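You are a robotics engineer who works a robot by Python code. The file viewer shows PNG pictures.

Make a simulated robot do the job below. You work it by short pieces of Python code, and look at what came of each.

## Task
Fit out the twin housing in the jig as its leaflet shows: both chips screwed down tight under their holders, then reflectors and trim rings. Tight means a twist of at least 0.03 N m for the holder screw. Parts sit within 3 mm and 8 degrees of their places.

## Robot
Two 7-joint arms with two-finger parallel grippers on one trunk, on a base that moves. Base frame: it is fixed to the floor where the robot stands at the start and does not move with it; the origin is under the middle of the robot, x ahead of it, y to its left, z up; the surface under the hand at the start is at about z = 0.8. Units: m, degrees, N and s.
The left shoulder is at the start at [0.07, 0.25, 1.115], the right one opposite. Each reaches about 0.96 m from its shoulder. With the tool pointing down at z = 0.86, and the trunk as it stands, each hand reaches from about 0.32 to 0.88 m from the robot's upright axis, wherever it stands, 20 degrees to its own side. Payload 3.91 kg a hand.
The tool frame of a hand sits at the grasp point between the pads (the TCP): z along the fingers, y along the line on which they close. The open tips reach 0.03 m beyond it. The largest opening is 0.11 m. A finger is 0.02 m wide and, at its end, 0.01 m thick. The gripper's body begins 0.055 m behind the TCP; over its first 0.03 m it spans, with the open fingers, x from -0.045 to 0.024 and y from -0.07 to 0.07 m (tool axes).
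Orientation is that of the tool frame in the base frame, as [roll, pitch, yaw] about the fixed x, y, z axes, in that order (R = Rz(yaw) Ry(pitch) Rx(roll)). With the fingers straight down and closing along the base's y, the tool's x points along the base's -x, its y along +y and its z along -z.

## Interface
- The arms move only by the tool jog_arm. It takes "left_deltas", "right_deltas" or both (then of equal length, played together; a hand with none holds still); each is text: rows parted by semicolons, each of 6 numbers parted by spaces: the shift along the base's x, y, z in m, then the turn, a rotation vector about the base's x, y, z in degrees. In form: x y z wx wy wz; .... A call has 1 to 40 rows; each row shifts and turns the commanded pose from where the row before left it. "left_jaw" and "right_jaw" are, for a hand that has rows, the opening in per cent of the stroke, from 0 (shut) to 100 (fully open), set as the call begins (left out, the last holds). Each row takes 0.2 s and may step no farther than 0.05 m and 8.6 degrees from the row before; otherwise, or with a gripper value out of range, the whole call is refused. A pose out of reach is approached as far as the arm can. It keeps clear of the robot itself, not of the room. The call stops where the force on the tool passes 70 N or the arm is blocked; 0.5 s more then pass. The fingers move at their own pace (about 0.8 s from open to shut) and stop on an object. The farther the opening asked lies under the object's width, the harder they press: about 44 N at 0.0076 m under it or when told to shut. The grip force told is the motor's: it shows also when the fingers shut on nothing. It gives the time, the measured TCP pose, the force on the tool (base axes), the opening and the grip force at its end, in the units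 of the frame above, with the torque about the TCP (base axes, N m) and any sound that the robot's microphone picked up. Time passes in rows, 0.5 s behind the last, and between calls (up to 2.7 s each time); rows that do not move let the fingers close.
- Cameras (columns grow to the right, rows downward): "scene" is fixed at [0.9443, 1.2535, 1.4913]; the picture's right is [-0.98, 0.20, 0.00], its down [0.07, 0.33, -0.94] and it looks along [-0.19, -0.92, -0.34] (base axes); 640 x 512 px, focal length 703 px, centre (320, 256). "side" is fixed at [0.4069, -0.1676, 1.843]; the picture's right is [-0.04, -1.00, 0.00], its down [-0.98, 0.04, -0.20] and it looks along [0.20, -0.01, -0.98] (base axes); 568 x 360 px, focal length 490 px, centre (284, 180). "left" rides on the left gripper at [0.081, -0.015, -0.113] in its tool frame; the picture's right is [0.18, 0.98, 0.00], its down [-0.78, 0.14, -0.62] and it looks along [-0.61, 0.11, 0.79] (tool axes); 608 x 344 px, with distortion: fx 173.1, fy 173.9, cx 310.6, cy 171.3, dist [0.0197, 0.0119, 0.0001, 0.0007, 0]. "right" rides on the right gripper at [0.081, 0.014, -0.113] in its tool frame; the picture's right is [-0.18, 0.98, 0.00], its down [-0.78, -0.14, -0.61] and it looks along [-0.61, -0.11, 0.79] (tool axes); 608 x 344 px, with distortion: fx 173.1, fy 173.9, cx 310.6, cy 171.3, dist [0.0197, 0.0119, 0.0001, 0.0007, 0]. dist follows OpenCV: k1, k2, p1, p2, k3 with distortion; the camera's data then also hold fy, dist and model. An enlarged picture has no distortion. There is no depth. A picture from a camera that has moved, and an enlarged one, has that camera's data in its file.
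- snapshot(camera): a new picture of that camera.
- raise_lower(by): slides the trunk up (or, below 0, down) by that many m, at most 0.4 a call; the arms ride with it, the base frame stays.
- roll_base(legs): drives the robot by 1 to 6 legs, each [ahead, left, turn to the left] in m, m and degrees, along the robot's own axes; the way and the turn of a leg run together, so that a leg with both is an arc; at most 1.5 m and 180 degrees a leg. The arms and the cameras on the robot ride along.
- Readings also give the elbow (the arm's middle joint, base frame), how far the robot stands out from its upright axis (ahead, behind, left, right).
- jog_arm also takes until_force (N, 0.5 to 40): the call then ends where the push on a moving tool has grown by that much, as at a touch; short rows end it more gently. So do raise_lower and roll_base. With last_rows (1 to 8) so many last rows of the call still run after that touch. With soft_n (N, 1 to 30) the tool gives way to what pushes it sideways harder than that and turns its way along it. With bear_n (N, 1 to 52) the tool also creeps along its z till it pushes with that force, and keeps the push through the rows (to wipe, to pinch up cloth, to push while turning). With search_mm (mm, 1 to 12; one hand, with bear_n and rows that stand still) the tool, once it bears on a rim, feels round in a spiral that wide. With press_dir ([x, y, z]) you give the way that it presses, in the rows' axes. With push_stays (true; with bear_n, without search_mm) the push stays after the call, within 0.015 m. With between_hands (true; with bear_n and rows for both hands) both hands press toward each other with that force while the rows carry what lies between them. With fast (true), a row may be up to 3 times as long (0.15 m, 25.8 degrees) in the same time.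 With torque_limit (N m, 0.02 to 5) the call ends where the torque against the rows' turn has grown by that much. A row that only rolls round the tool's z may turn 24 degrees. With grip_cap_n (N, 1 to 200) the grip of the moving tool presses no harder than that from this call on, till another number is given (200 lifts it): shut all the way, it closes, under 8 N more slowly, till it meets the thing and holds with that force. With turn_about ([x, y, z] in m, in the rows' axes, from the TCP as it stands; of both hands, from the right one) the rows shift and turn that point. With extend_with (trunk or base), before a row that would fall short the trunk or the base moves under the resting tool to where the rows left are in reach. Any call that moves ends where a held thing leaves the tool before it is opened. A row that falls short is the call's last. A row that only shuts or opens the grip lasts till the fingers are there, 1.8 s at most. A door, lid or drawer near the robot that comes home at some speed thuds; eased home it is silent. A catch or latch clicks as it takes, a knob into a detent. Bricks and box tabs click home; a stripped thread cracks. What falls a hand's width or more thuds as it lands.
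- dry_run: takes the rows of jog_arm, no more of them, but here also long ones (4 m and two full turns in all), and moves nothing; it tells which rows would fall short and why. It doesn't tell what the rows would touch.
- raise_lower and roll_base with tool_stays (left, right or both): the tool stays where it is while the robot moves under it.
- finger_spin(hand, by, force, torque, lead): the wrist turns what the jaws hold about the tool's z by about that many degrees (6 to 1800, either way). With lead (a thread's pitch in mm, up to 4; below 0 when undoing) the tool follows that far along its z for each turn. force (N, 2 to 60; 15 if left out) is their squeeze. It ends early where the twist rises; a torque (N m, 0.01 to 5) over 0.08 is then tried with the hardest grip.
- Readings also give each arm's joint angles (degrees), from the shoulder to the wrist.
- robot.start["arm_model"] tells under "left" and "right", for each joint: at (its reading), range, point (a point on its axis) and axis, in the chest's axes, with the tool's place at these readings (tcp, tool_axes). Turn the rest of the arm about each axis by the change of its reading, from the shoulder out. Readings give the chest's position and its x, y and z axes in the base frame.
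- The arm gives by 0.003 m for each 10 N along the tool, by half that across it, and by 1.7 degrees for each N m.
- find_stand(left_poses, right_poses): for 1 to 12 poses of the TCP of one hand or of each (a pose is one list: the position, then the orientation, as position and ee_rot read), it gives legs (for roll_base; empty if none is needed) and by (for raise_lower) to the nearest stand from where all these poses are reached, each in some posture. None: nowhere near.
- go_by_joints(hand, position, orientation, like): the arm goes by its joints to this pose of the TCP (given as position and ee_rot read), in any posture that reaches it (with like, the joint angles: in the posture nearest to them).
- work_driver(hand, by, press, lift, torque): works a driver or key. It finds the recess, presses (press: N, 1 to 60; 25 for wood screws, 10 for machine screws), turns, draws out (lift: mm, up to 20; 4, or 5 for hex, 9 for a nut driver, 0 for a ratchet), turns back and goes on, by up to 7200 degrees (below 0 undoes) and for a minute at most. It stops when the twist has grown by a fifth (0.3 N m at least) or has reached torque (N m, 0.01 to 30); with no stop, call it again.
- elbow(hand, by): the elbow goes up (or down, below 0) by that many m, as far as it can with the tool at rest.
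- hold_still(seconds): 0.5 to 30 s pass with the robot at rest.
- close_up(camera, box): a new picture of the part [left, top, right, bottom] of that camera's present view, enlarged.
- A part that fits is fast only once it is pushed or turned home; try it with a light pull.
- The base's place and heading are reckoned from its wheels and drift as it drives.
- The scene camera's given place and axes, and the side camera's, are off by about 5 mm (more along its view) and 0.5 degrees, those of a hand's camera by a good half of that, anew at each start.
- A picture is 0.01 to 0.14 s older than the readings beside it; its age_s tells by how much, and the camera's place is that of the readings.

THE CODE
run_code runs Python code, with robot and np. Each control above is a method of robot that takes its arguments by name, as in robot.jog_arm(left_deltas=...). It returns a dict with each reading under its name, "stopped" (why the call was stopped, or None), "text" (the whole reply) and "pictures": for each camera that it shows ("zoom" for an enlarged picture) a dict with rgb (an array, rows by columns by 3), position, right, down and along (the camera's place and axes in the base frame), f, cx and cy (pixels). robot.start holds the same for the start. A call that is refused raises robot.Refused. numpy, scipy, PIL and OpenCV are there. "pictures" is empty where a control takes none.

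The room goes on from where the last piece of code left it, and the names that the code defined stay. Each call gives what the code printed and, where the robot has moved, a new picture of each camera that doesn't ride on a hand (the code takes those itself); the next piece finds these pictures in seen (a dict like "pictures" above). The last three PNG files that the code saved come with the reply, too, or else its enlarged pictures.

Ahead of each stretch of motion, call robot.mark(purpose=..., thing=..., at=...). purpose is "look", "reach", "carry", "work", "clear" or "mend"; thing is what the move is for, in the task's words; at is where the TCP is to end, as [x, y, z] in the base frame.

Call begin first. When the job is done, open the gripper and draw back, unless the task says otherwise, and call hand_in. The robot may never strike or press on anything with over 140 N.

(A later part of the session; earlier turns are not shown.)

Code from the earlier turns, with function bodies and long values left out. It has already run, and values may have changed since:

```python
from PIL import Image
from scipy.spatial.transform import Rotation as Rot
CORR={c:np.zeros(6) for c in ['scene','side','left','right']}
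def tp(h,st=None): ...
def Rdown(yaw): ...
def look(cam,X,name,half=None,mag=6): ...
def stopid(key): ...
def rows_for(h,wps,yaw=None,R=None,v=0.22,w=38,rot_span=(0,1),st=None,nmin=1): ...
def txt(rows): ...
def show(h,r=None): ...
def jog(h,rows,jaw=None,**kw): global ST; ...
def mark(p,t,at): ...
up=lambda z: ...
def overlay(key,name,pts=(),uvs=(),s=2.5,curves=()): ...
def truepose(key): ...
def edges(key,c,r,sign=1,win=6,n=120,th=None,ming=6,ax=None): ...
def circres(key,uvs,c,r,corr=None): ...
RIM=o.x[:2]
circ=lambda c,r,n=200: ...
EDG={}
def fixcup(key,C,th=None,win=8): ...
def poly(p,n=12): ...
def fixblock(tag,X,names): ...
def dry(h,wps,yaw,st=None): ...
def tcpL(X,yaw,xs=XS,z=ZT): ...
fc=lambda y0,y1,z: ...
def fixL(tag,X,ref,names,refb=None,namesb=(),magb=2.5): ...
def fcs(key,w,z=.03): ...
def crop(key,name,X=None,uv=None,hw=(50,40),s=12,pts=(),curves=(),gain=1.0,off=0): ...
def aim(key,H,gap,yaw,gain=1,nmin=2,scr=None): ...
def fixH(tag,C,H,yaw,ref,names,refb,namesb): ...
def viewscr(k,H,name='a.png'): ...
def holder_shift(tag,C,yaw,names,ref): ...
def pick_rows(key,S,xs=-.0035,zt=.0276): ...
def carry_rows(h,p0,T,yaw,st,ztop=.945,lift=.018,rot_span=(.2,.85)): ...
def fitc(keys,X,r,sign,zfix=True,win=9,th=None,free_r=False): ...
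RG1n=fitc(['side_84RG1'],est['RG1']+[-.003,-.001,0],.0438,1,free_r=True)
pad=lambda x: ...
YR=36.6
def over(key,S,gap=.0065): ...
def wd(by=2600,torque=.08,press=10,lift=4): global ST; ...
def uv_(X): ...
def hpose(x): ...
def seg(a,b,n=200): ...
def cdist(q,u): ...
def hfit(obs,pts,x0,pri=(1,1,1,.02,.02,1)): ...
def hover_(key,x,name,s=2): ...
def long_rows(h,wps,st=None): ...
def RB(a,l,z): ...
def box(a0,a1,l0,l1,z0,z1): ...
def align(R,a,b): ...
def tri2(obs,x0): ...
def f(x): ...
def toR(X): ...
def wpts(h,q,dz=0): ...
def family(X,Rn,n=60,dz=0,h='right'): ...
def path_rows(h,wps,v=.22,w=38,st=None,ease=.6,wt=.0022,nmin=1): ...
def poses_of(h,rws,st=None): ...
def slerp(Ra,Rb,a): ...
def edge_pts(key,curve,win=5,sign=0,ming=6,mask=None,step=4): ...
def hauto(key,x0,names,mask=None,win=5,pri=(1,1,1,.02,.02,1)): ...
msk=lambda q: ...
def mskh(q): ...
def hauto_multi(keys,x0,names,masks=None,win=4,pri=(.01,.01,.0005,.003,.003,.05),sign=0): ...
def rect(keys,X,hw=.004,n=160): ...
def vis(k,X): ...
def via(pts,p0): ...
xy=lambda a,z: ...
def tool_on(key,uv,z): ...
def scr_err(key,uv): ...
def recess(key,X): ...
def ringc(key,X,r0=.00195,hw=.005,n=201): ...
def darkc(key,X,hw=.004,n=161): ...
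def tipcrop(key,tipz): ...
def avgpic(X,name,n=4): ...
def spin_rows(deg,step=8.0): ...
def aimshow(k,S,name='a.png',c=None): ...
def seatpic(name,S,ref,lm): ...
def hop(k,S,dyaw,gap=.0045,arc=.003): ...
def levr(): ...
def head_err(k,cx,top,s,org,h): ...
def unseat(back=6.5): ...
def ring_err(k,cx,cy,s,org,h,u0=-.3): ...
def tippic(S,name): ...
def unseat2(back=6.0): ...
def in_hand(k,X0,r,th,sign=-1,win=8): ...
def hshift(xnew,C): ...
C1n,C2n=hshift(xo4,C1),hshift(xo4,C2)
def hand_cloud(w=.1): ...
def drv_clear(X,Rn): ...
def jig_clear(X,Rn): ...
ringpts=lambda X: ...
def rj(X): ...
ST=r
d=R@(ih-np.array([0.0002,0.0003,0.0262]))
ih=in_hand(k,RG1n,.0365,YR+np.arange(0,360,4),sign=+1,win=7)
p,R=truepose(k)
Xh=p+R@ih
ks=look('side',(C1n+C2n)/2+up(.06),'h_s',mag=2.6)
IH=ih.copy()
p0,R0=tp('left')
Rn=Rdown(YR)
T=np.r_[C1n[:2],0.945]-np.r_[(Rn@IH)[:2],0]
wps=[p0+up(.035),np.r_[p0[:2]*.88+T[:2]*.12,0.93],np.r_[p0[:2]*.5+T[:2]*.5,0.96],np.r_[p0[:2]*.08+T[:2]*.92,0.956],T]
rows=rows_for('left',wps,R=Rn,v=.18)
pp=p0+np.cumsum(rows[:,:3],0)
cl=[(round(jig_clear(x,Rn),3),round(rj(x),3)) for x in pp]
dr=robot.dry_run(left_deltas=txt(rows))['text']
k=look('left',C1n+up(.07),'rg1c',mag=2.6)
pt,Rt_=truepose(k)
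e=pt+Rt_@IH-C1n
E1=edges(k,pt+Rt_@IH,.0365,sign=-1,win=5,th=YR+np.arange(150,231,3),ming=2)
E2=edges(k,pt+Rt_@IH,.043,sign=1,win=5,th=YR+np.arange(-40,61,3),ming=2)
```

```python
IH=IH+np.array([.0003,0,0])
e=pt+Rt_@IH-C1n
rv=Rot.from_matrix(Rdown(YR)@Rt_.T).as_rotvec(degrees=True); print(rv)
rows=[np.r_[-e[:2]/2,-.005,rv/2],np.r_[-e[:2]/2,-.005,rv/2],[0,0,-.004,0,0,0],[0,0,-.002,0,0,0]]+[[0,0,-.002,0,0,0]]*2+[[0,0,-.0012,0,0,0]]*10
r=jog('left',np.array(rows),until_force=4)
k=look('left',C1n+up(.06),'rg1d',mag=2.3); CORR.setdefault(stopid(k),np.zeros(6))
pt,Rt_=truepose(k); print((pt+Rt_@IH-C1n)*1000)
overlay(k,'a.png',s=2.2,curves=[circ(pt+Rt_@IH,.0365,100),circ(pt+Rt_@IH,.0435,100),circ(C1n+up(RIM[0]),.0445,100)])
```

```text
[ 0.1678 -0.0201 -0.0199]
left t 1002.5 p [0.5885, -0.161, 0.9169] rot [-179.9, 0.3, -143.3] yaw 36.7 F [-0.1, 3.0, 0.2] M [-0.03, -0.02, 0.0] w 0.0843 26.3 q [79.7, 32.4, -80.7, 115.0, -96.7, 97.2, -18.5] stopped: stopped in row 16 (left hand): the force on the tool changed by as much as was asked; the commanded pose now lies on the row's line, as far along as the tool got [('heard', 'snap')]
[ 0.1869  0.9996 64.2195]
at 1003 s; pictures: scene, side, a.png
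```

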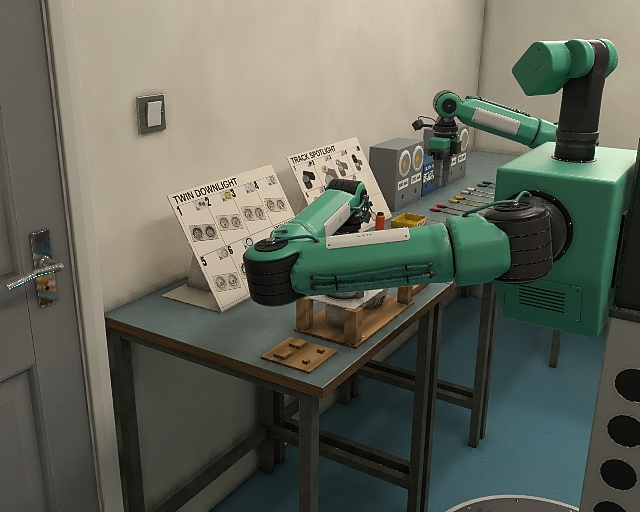

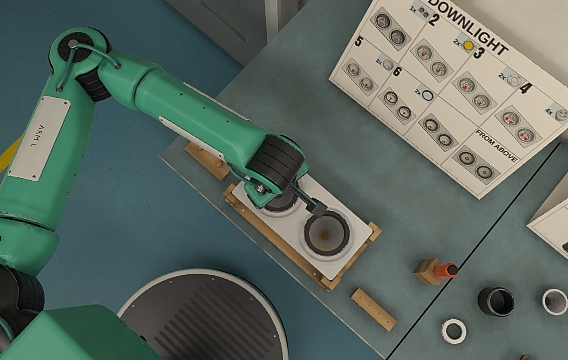

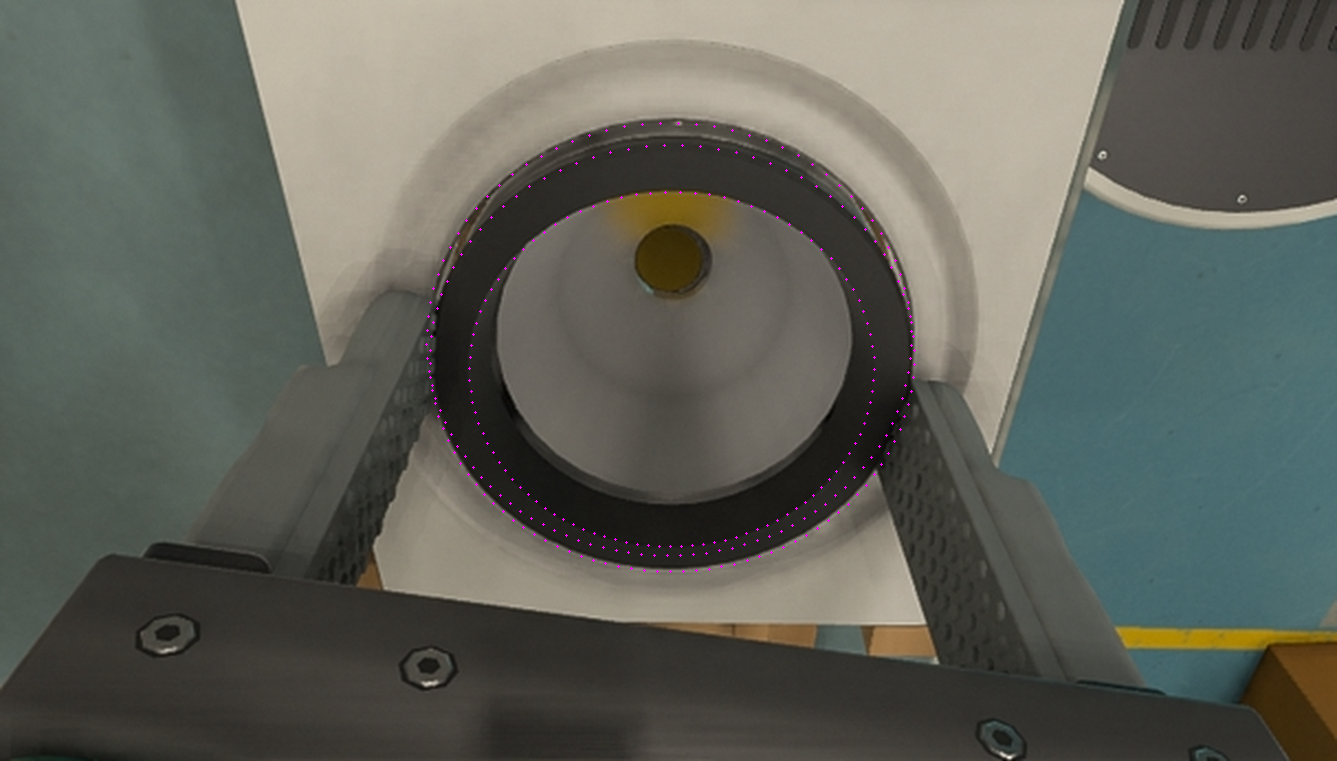

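```python
mark('work','trim ring',tp('left')[0])
r=jog('left',np.array([[0,0,.0003,0,0,0]]*6),until_force=2.0)
k=look('left',C1n+up(.06),'rg1e',mag=2.3); CORR.setdefault(stopid(k),np.zeros(6))
pt,Rt_=truepose(k); print((pt+Rt_@IH-C1n)*1000)
overlay(k,'a.png',s=2.2,curves=[circ(pt+Rt_@IH,.0365,100),circ(pt+Rt_@IH,.0435,100),circ(C1n+up(RIM[0]),.0445,100)])
```

```text
left t 1004.2 p [0.5881, -0.1614, 0.9169] rot [-179.8, 0.2, -143.3] yaw 36.7 F [-1.2, -0.2, -1.4] M [-0.07, -0.03, 0.04] w 0.0842 26.6 q [79.7, 32.4, -80.7, 115.1, -96.8, 97.1, -18.4] stopped: stopped in row 6 (left hand): the force on the tool changed by as much as was asked; the commanded pose now lies on the row's line, as far along as the tool got []
[-0.3097  0.5867 64.2278]
at 1004 s; pictures: scene, side, a.png
```

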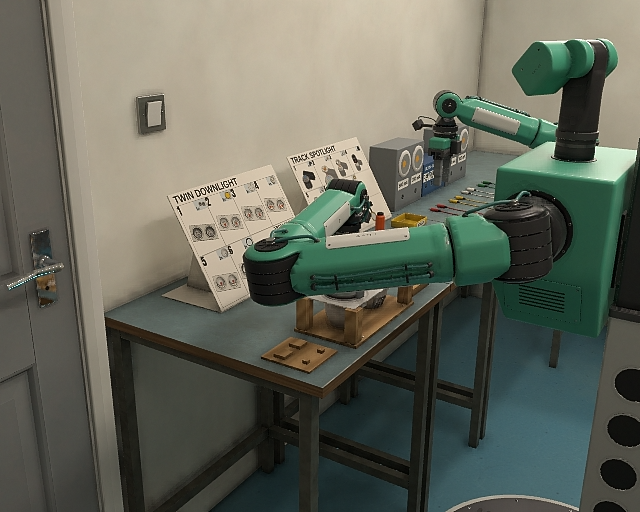

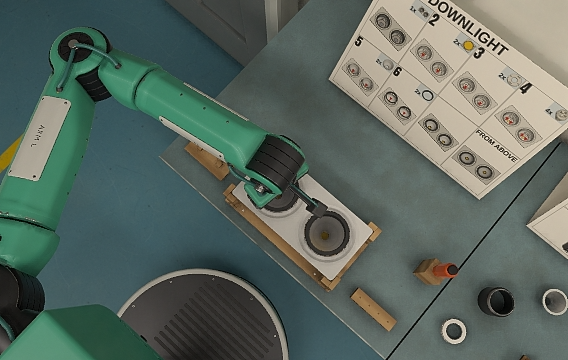

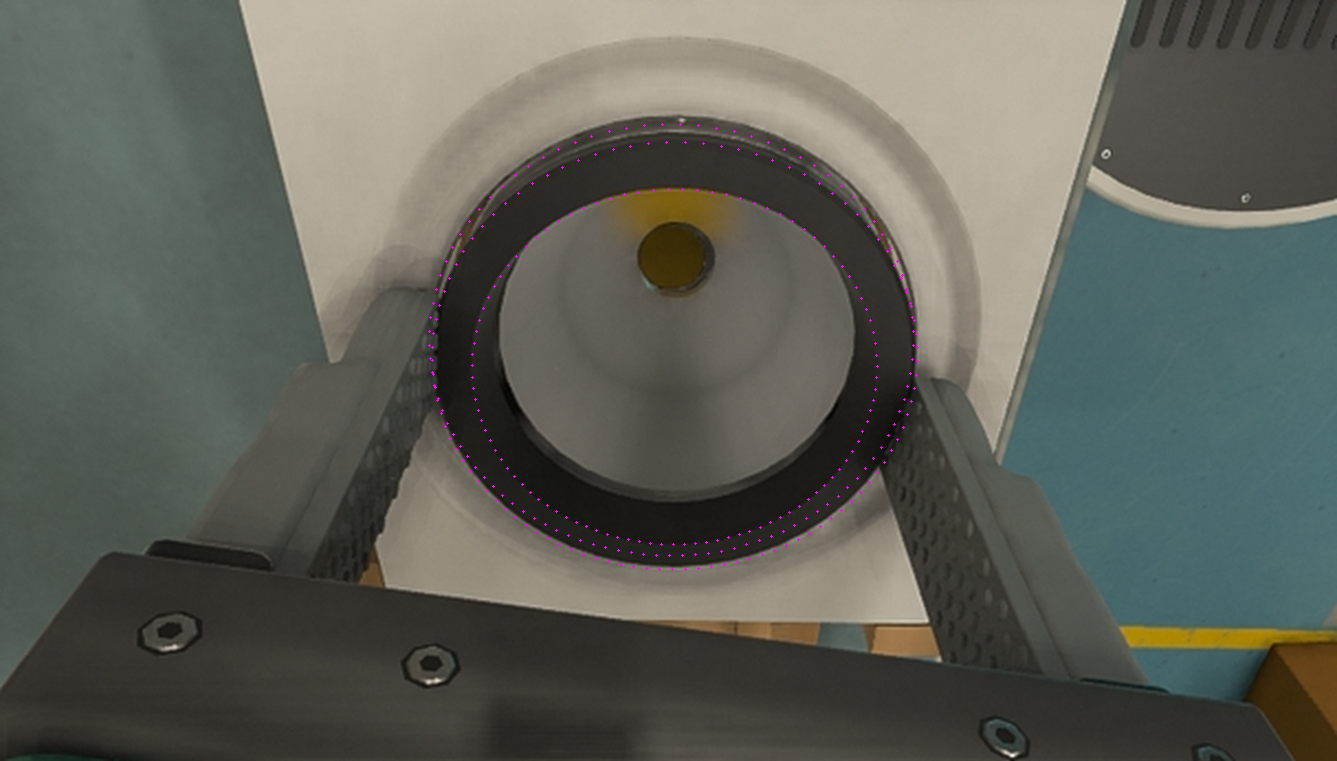

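```python
p0,R0=tp('left')
T=np.array([0.62,-0.02,1.07])
mark('clear','trim ring',T)
r=jog('left',np.zeros((2,6)),jaw=0.1)
assert ST['left_grip_width']>.097 and np.linalg.norm(ST['left_force'])<2.5
p0,R0=tp('left')
rows=rows_for('left',[p0+up(.03),np.r_[p0[:2]*.75+T[:2]*.25,1.0],T],R=Rdown(YR),v=.2)
dr=robot.dry_run(left_deltas=txt(rows))['text']; print(dr[:200]); assert 'every row' in dr
r=jog('left',rows)
HM=(C1n+C2n)/2
ks=look('side',HM+up(.06),'fin_s',mag=2.6)
overlay(ks,'a.png',s=2.2,curves=[circ(C+up(.0635),r_,40) for C in (C1n,C2n) for r_ in (.0365,.0435)])
kc=look('scene',HM+up(.04),'fin_c',mag=4.5)
overlay(kc,'b.png',s=2)
```

```text
left t 1004.9 p [0.587, -0.1609, 0.9164] rot [-179.9, 0.3, -143.3] yaw 36.7 F [-0.2, -0.5, -0.6] M [0.0, 0.0, 0.01] w 0.1005 0.1 q [79.7, 32.3, -80.7, 115.1, -96.7, 97.2, -18.3] stopped: None []
every row is in reach
left t 1007.0 p [0.6211, -0.0189, 1.0709] rot [-179.9, -0.1, -143.3] yaw 36.7 F [-1.4, 0.2, 0.1] M [0.0, -0.01, 0.02] w 0.1005 0.1 q [97.9, 53.0, -73.4, 127.9, -71.7, 104.7, -21.9] stopped: None []
at 1007 s; pictures: scene, side, a.png, b.png
```

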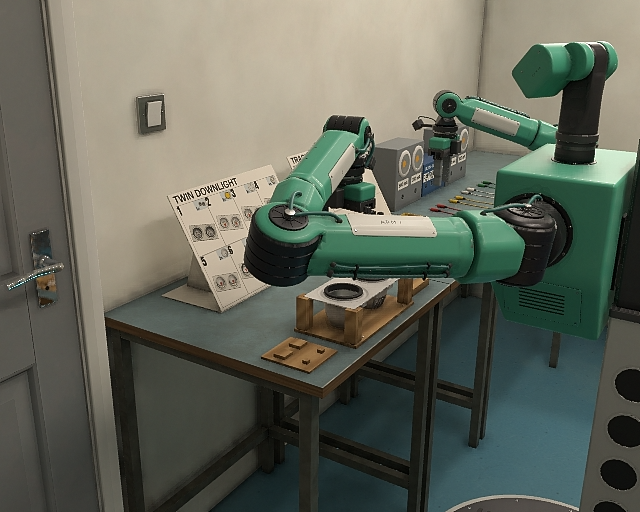

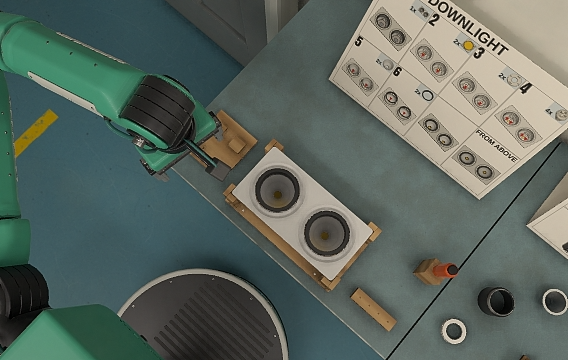

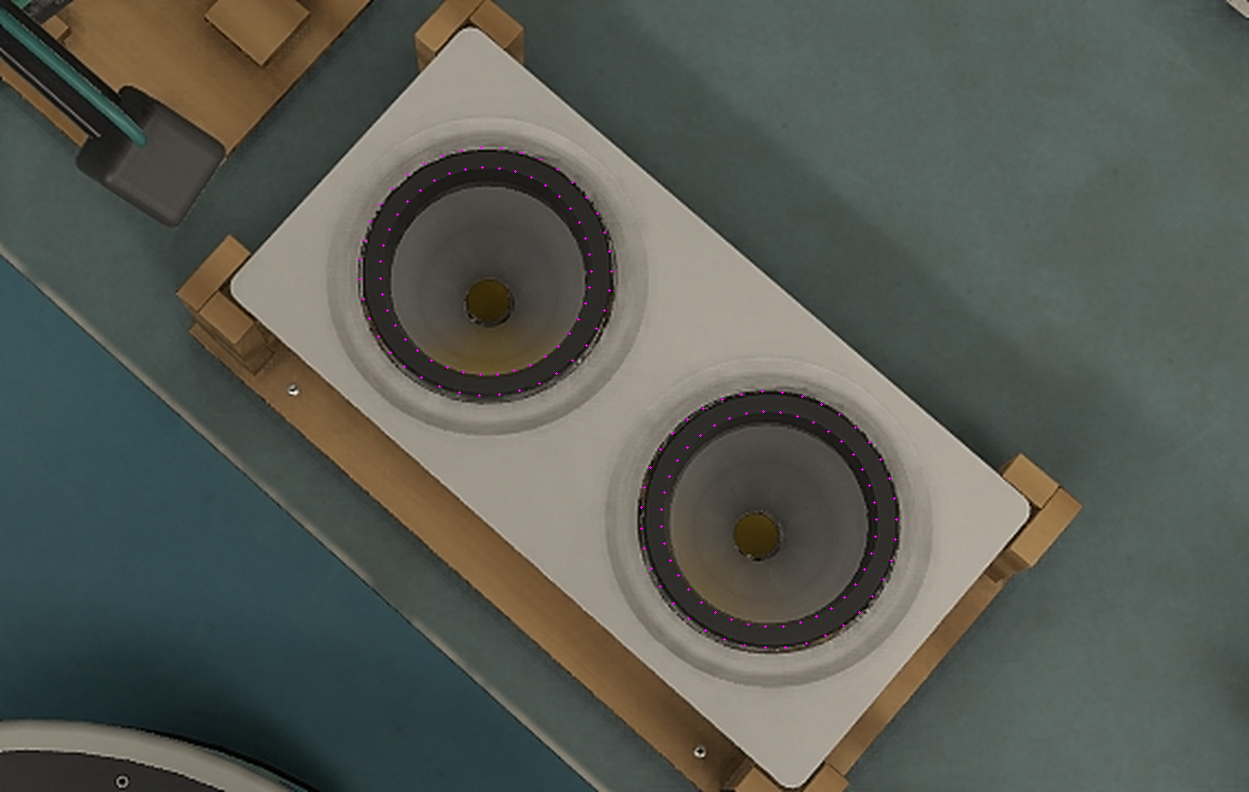

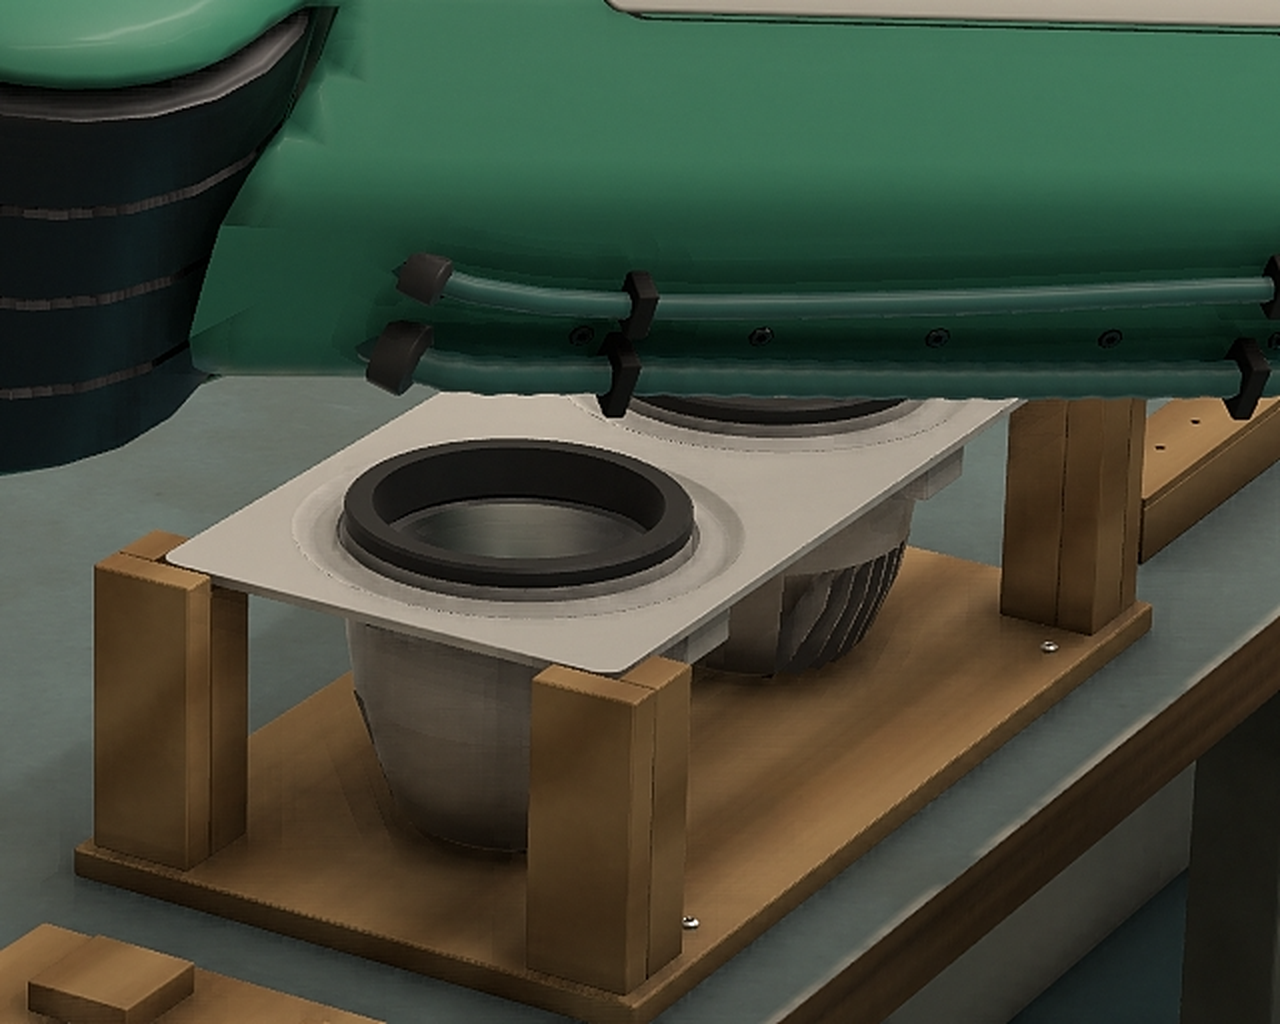

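```python
a=robot.start['pictures']['side']['rgb']; b=robot.snapshot(camera='side')['pictures']['side']['rgb']
Image.fromarray(np.vstack([a,b])).resize((568*2,720*2),Image.LANCZOS).save('a.png')
a=robot.start['pictures']['scene']['rgb']; b=robot.snapshot(camera='scene')['pictures']['scene']['rgb']
Image.fromarray(np.hstack([a,b])).save('b.png')
show('left'); show('right')
```

```text
left t 1007.0 p [0.6211, -0.0189, 1.0709] rot [-179.9, -0.1, -143.3] yaw 36.7 F [-1.4, 0.2, 0.1] M [0.0, -0.01, 0.02] w 0.1005 0.1 q [97.9, 53.0, -73.4, 127.9, -71.7, 104.7, -21.9] stopped: None []
right t 1007.0 p [0.2111, -0.5734, 1.0514] rot [-179.7, 0.0, -43.5] yaw 136.5 F [0.2, 0.1, -0.2] M [-0.01, 0.0, 0.0] w 0.0496 0.0 q [89.3, 76.0, -70.4, 105.8, 95.3, -107.9, -149.4] stopped: None []
at 1007 s; pictures: a.png, b.png
```

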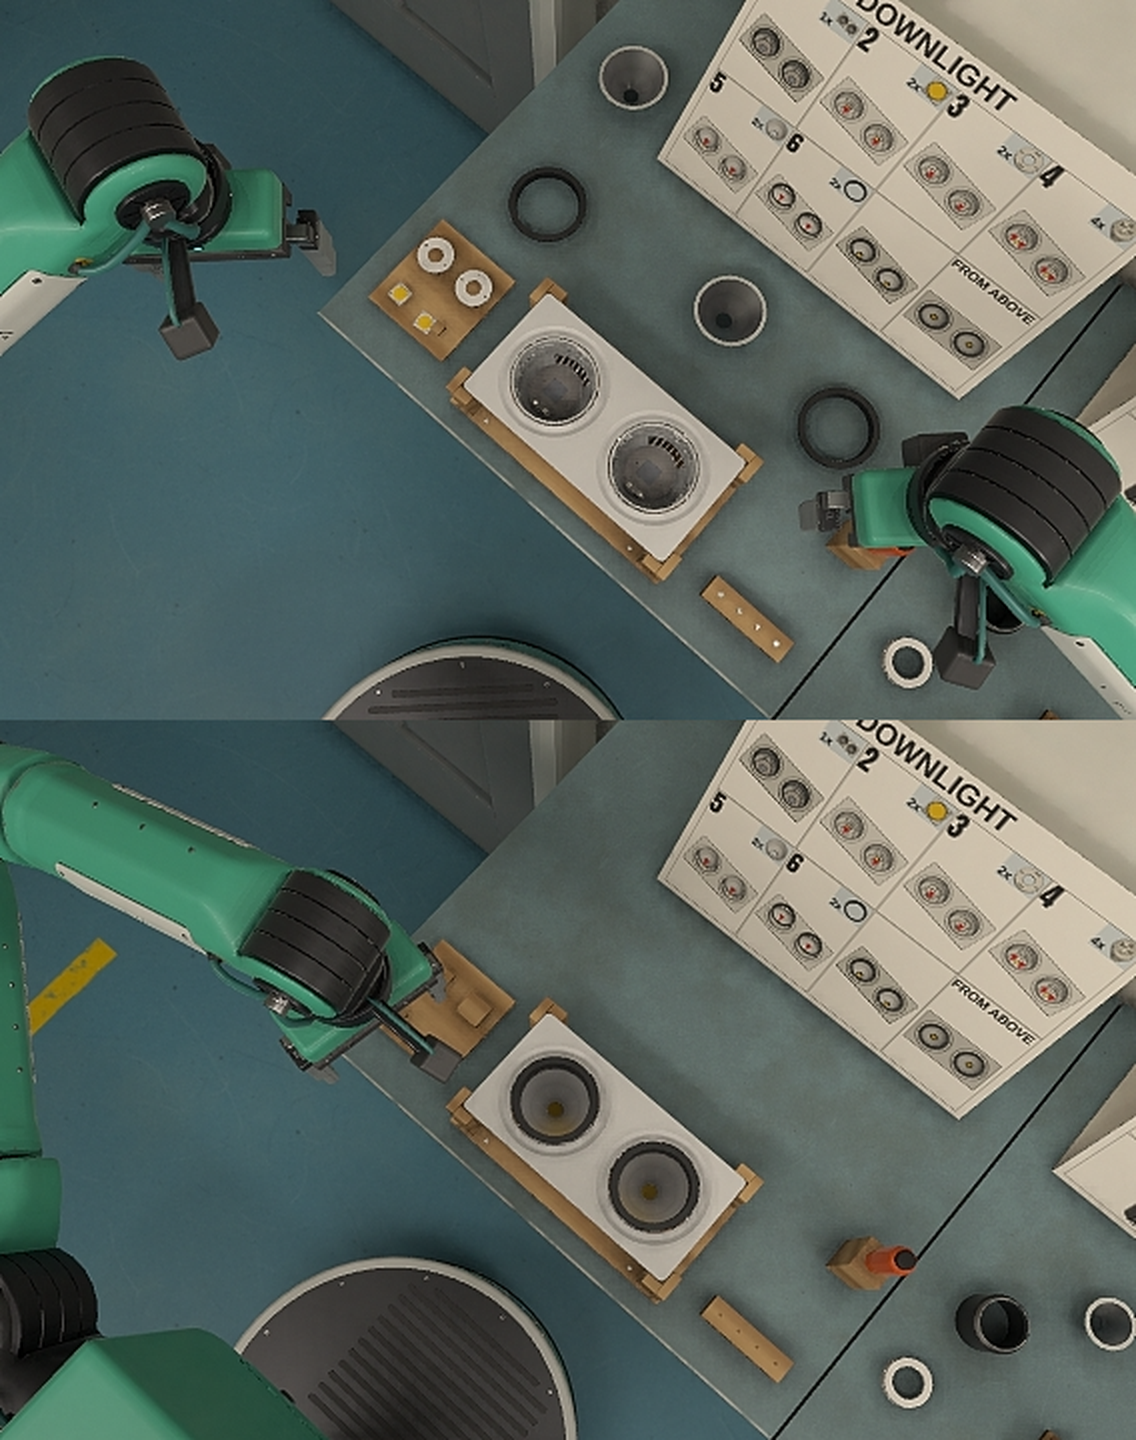

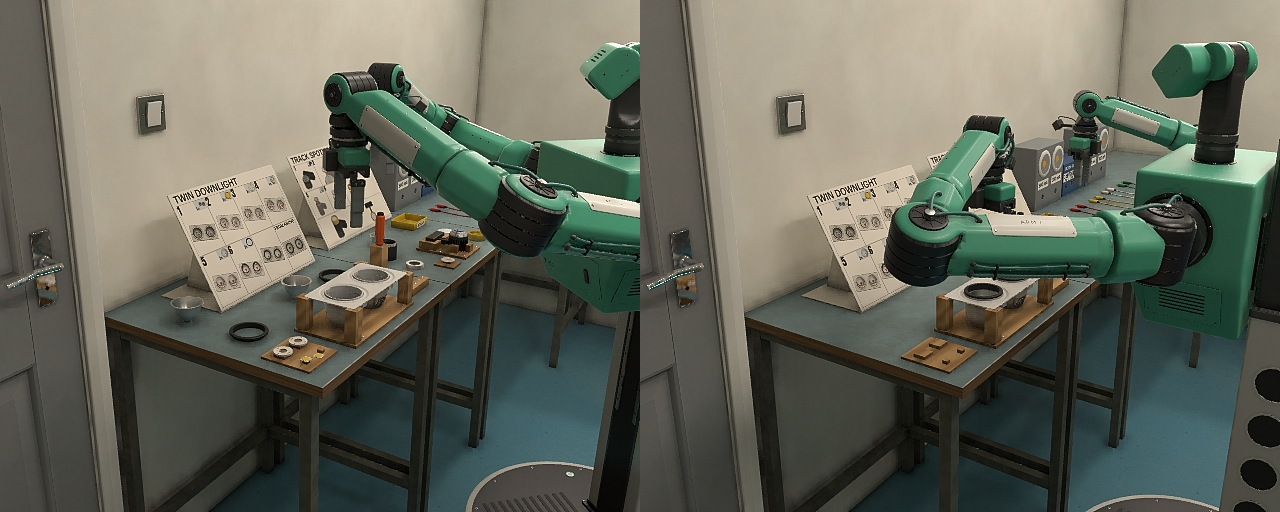

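Request:
hand_in()

```text
Handed in.
```

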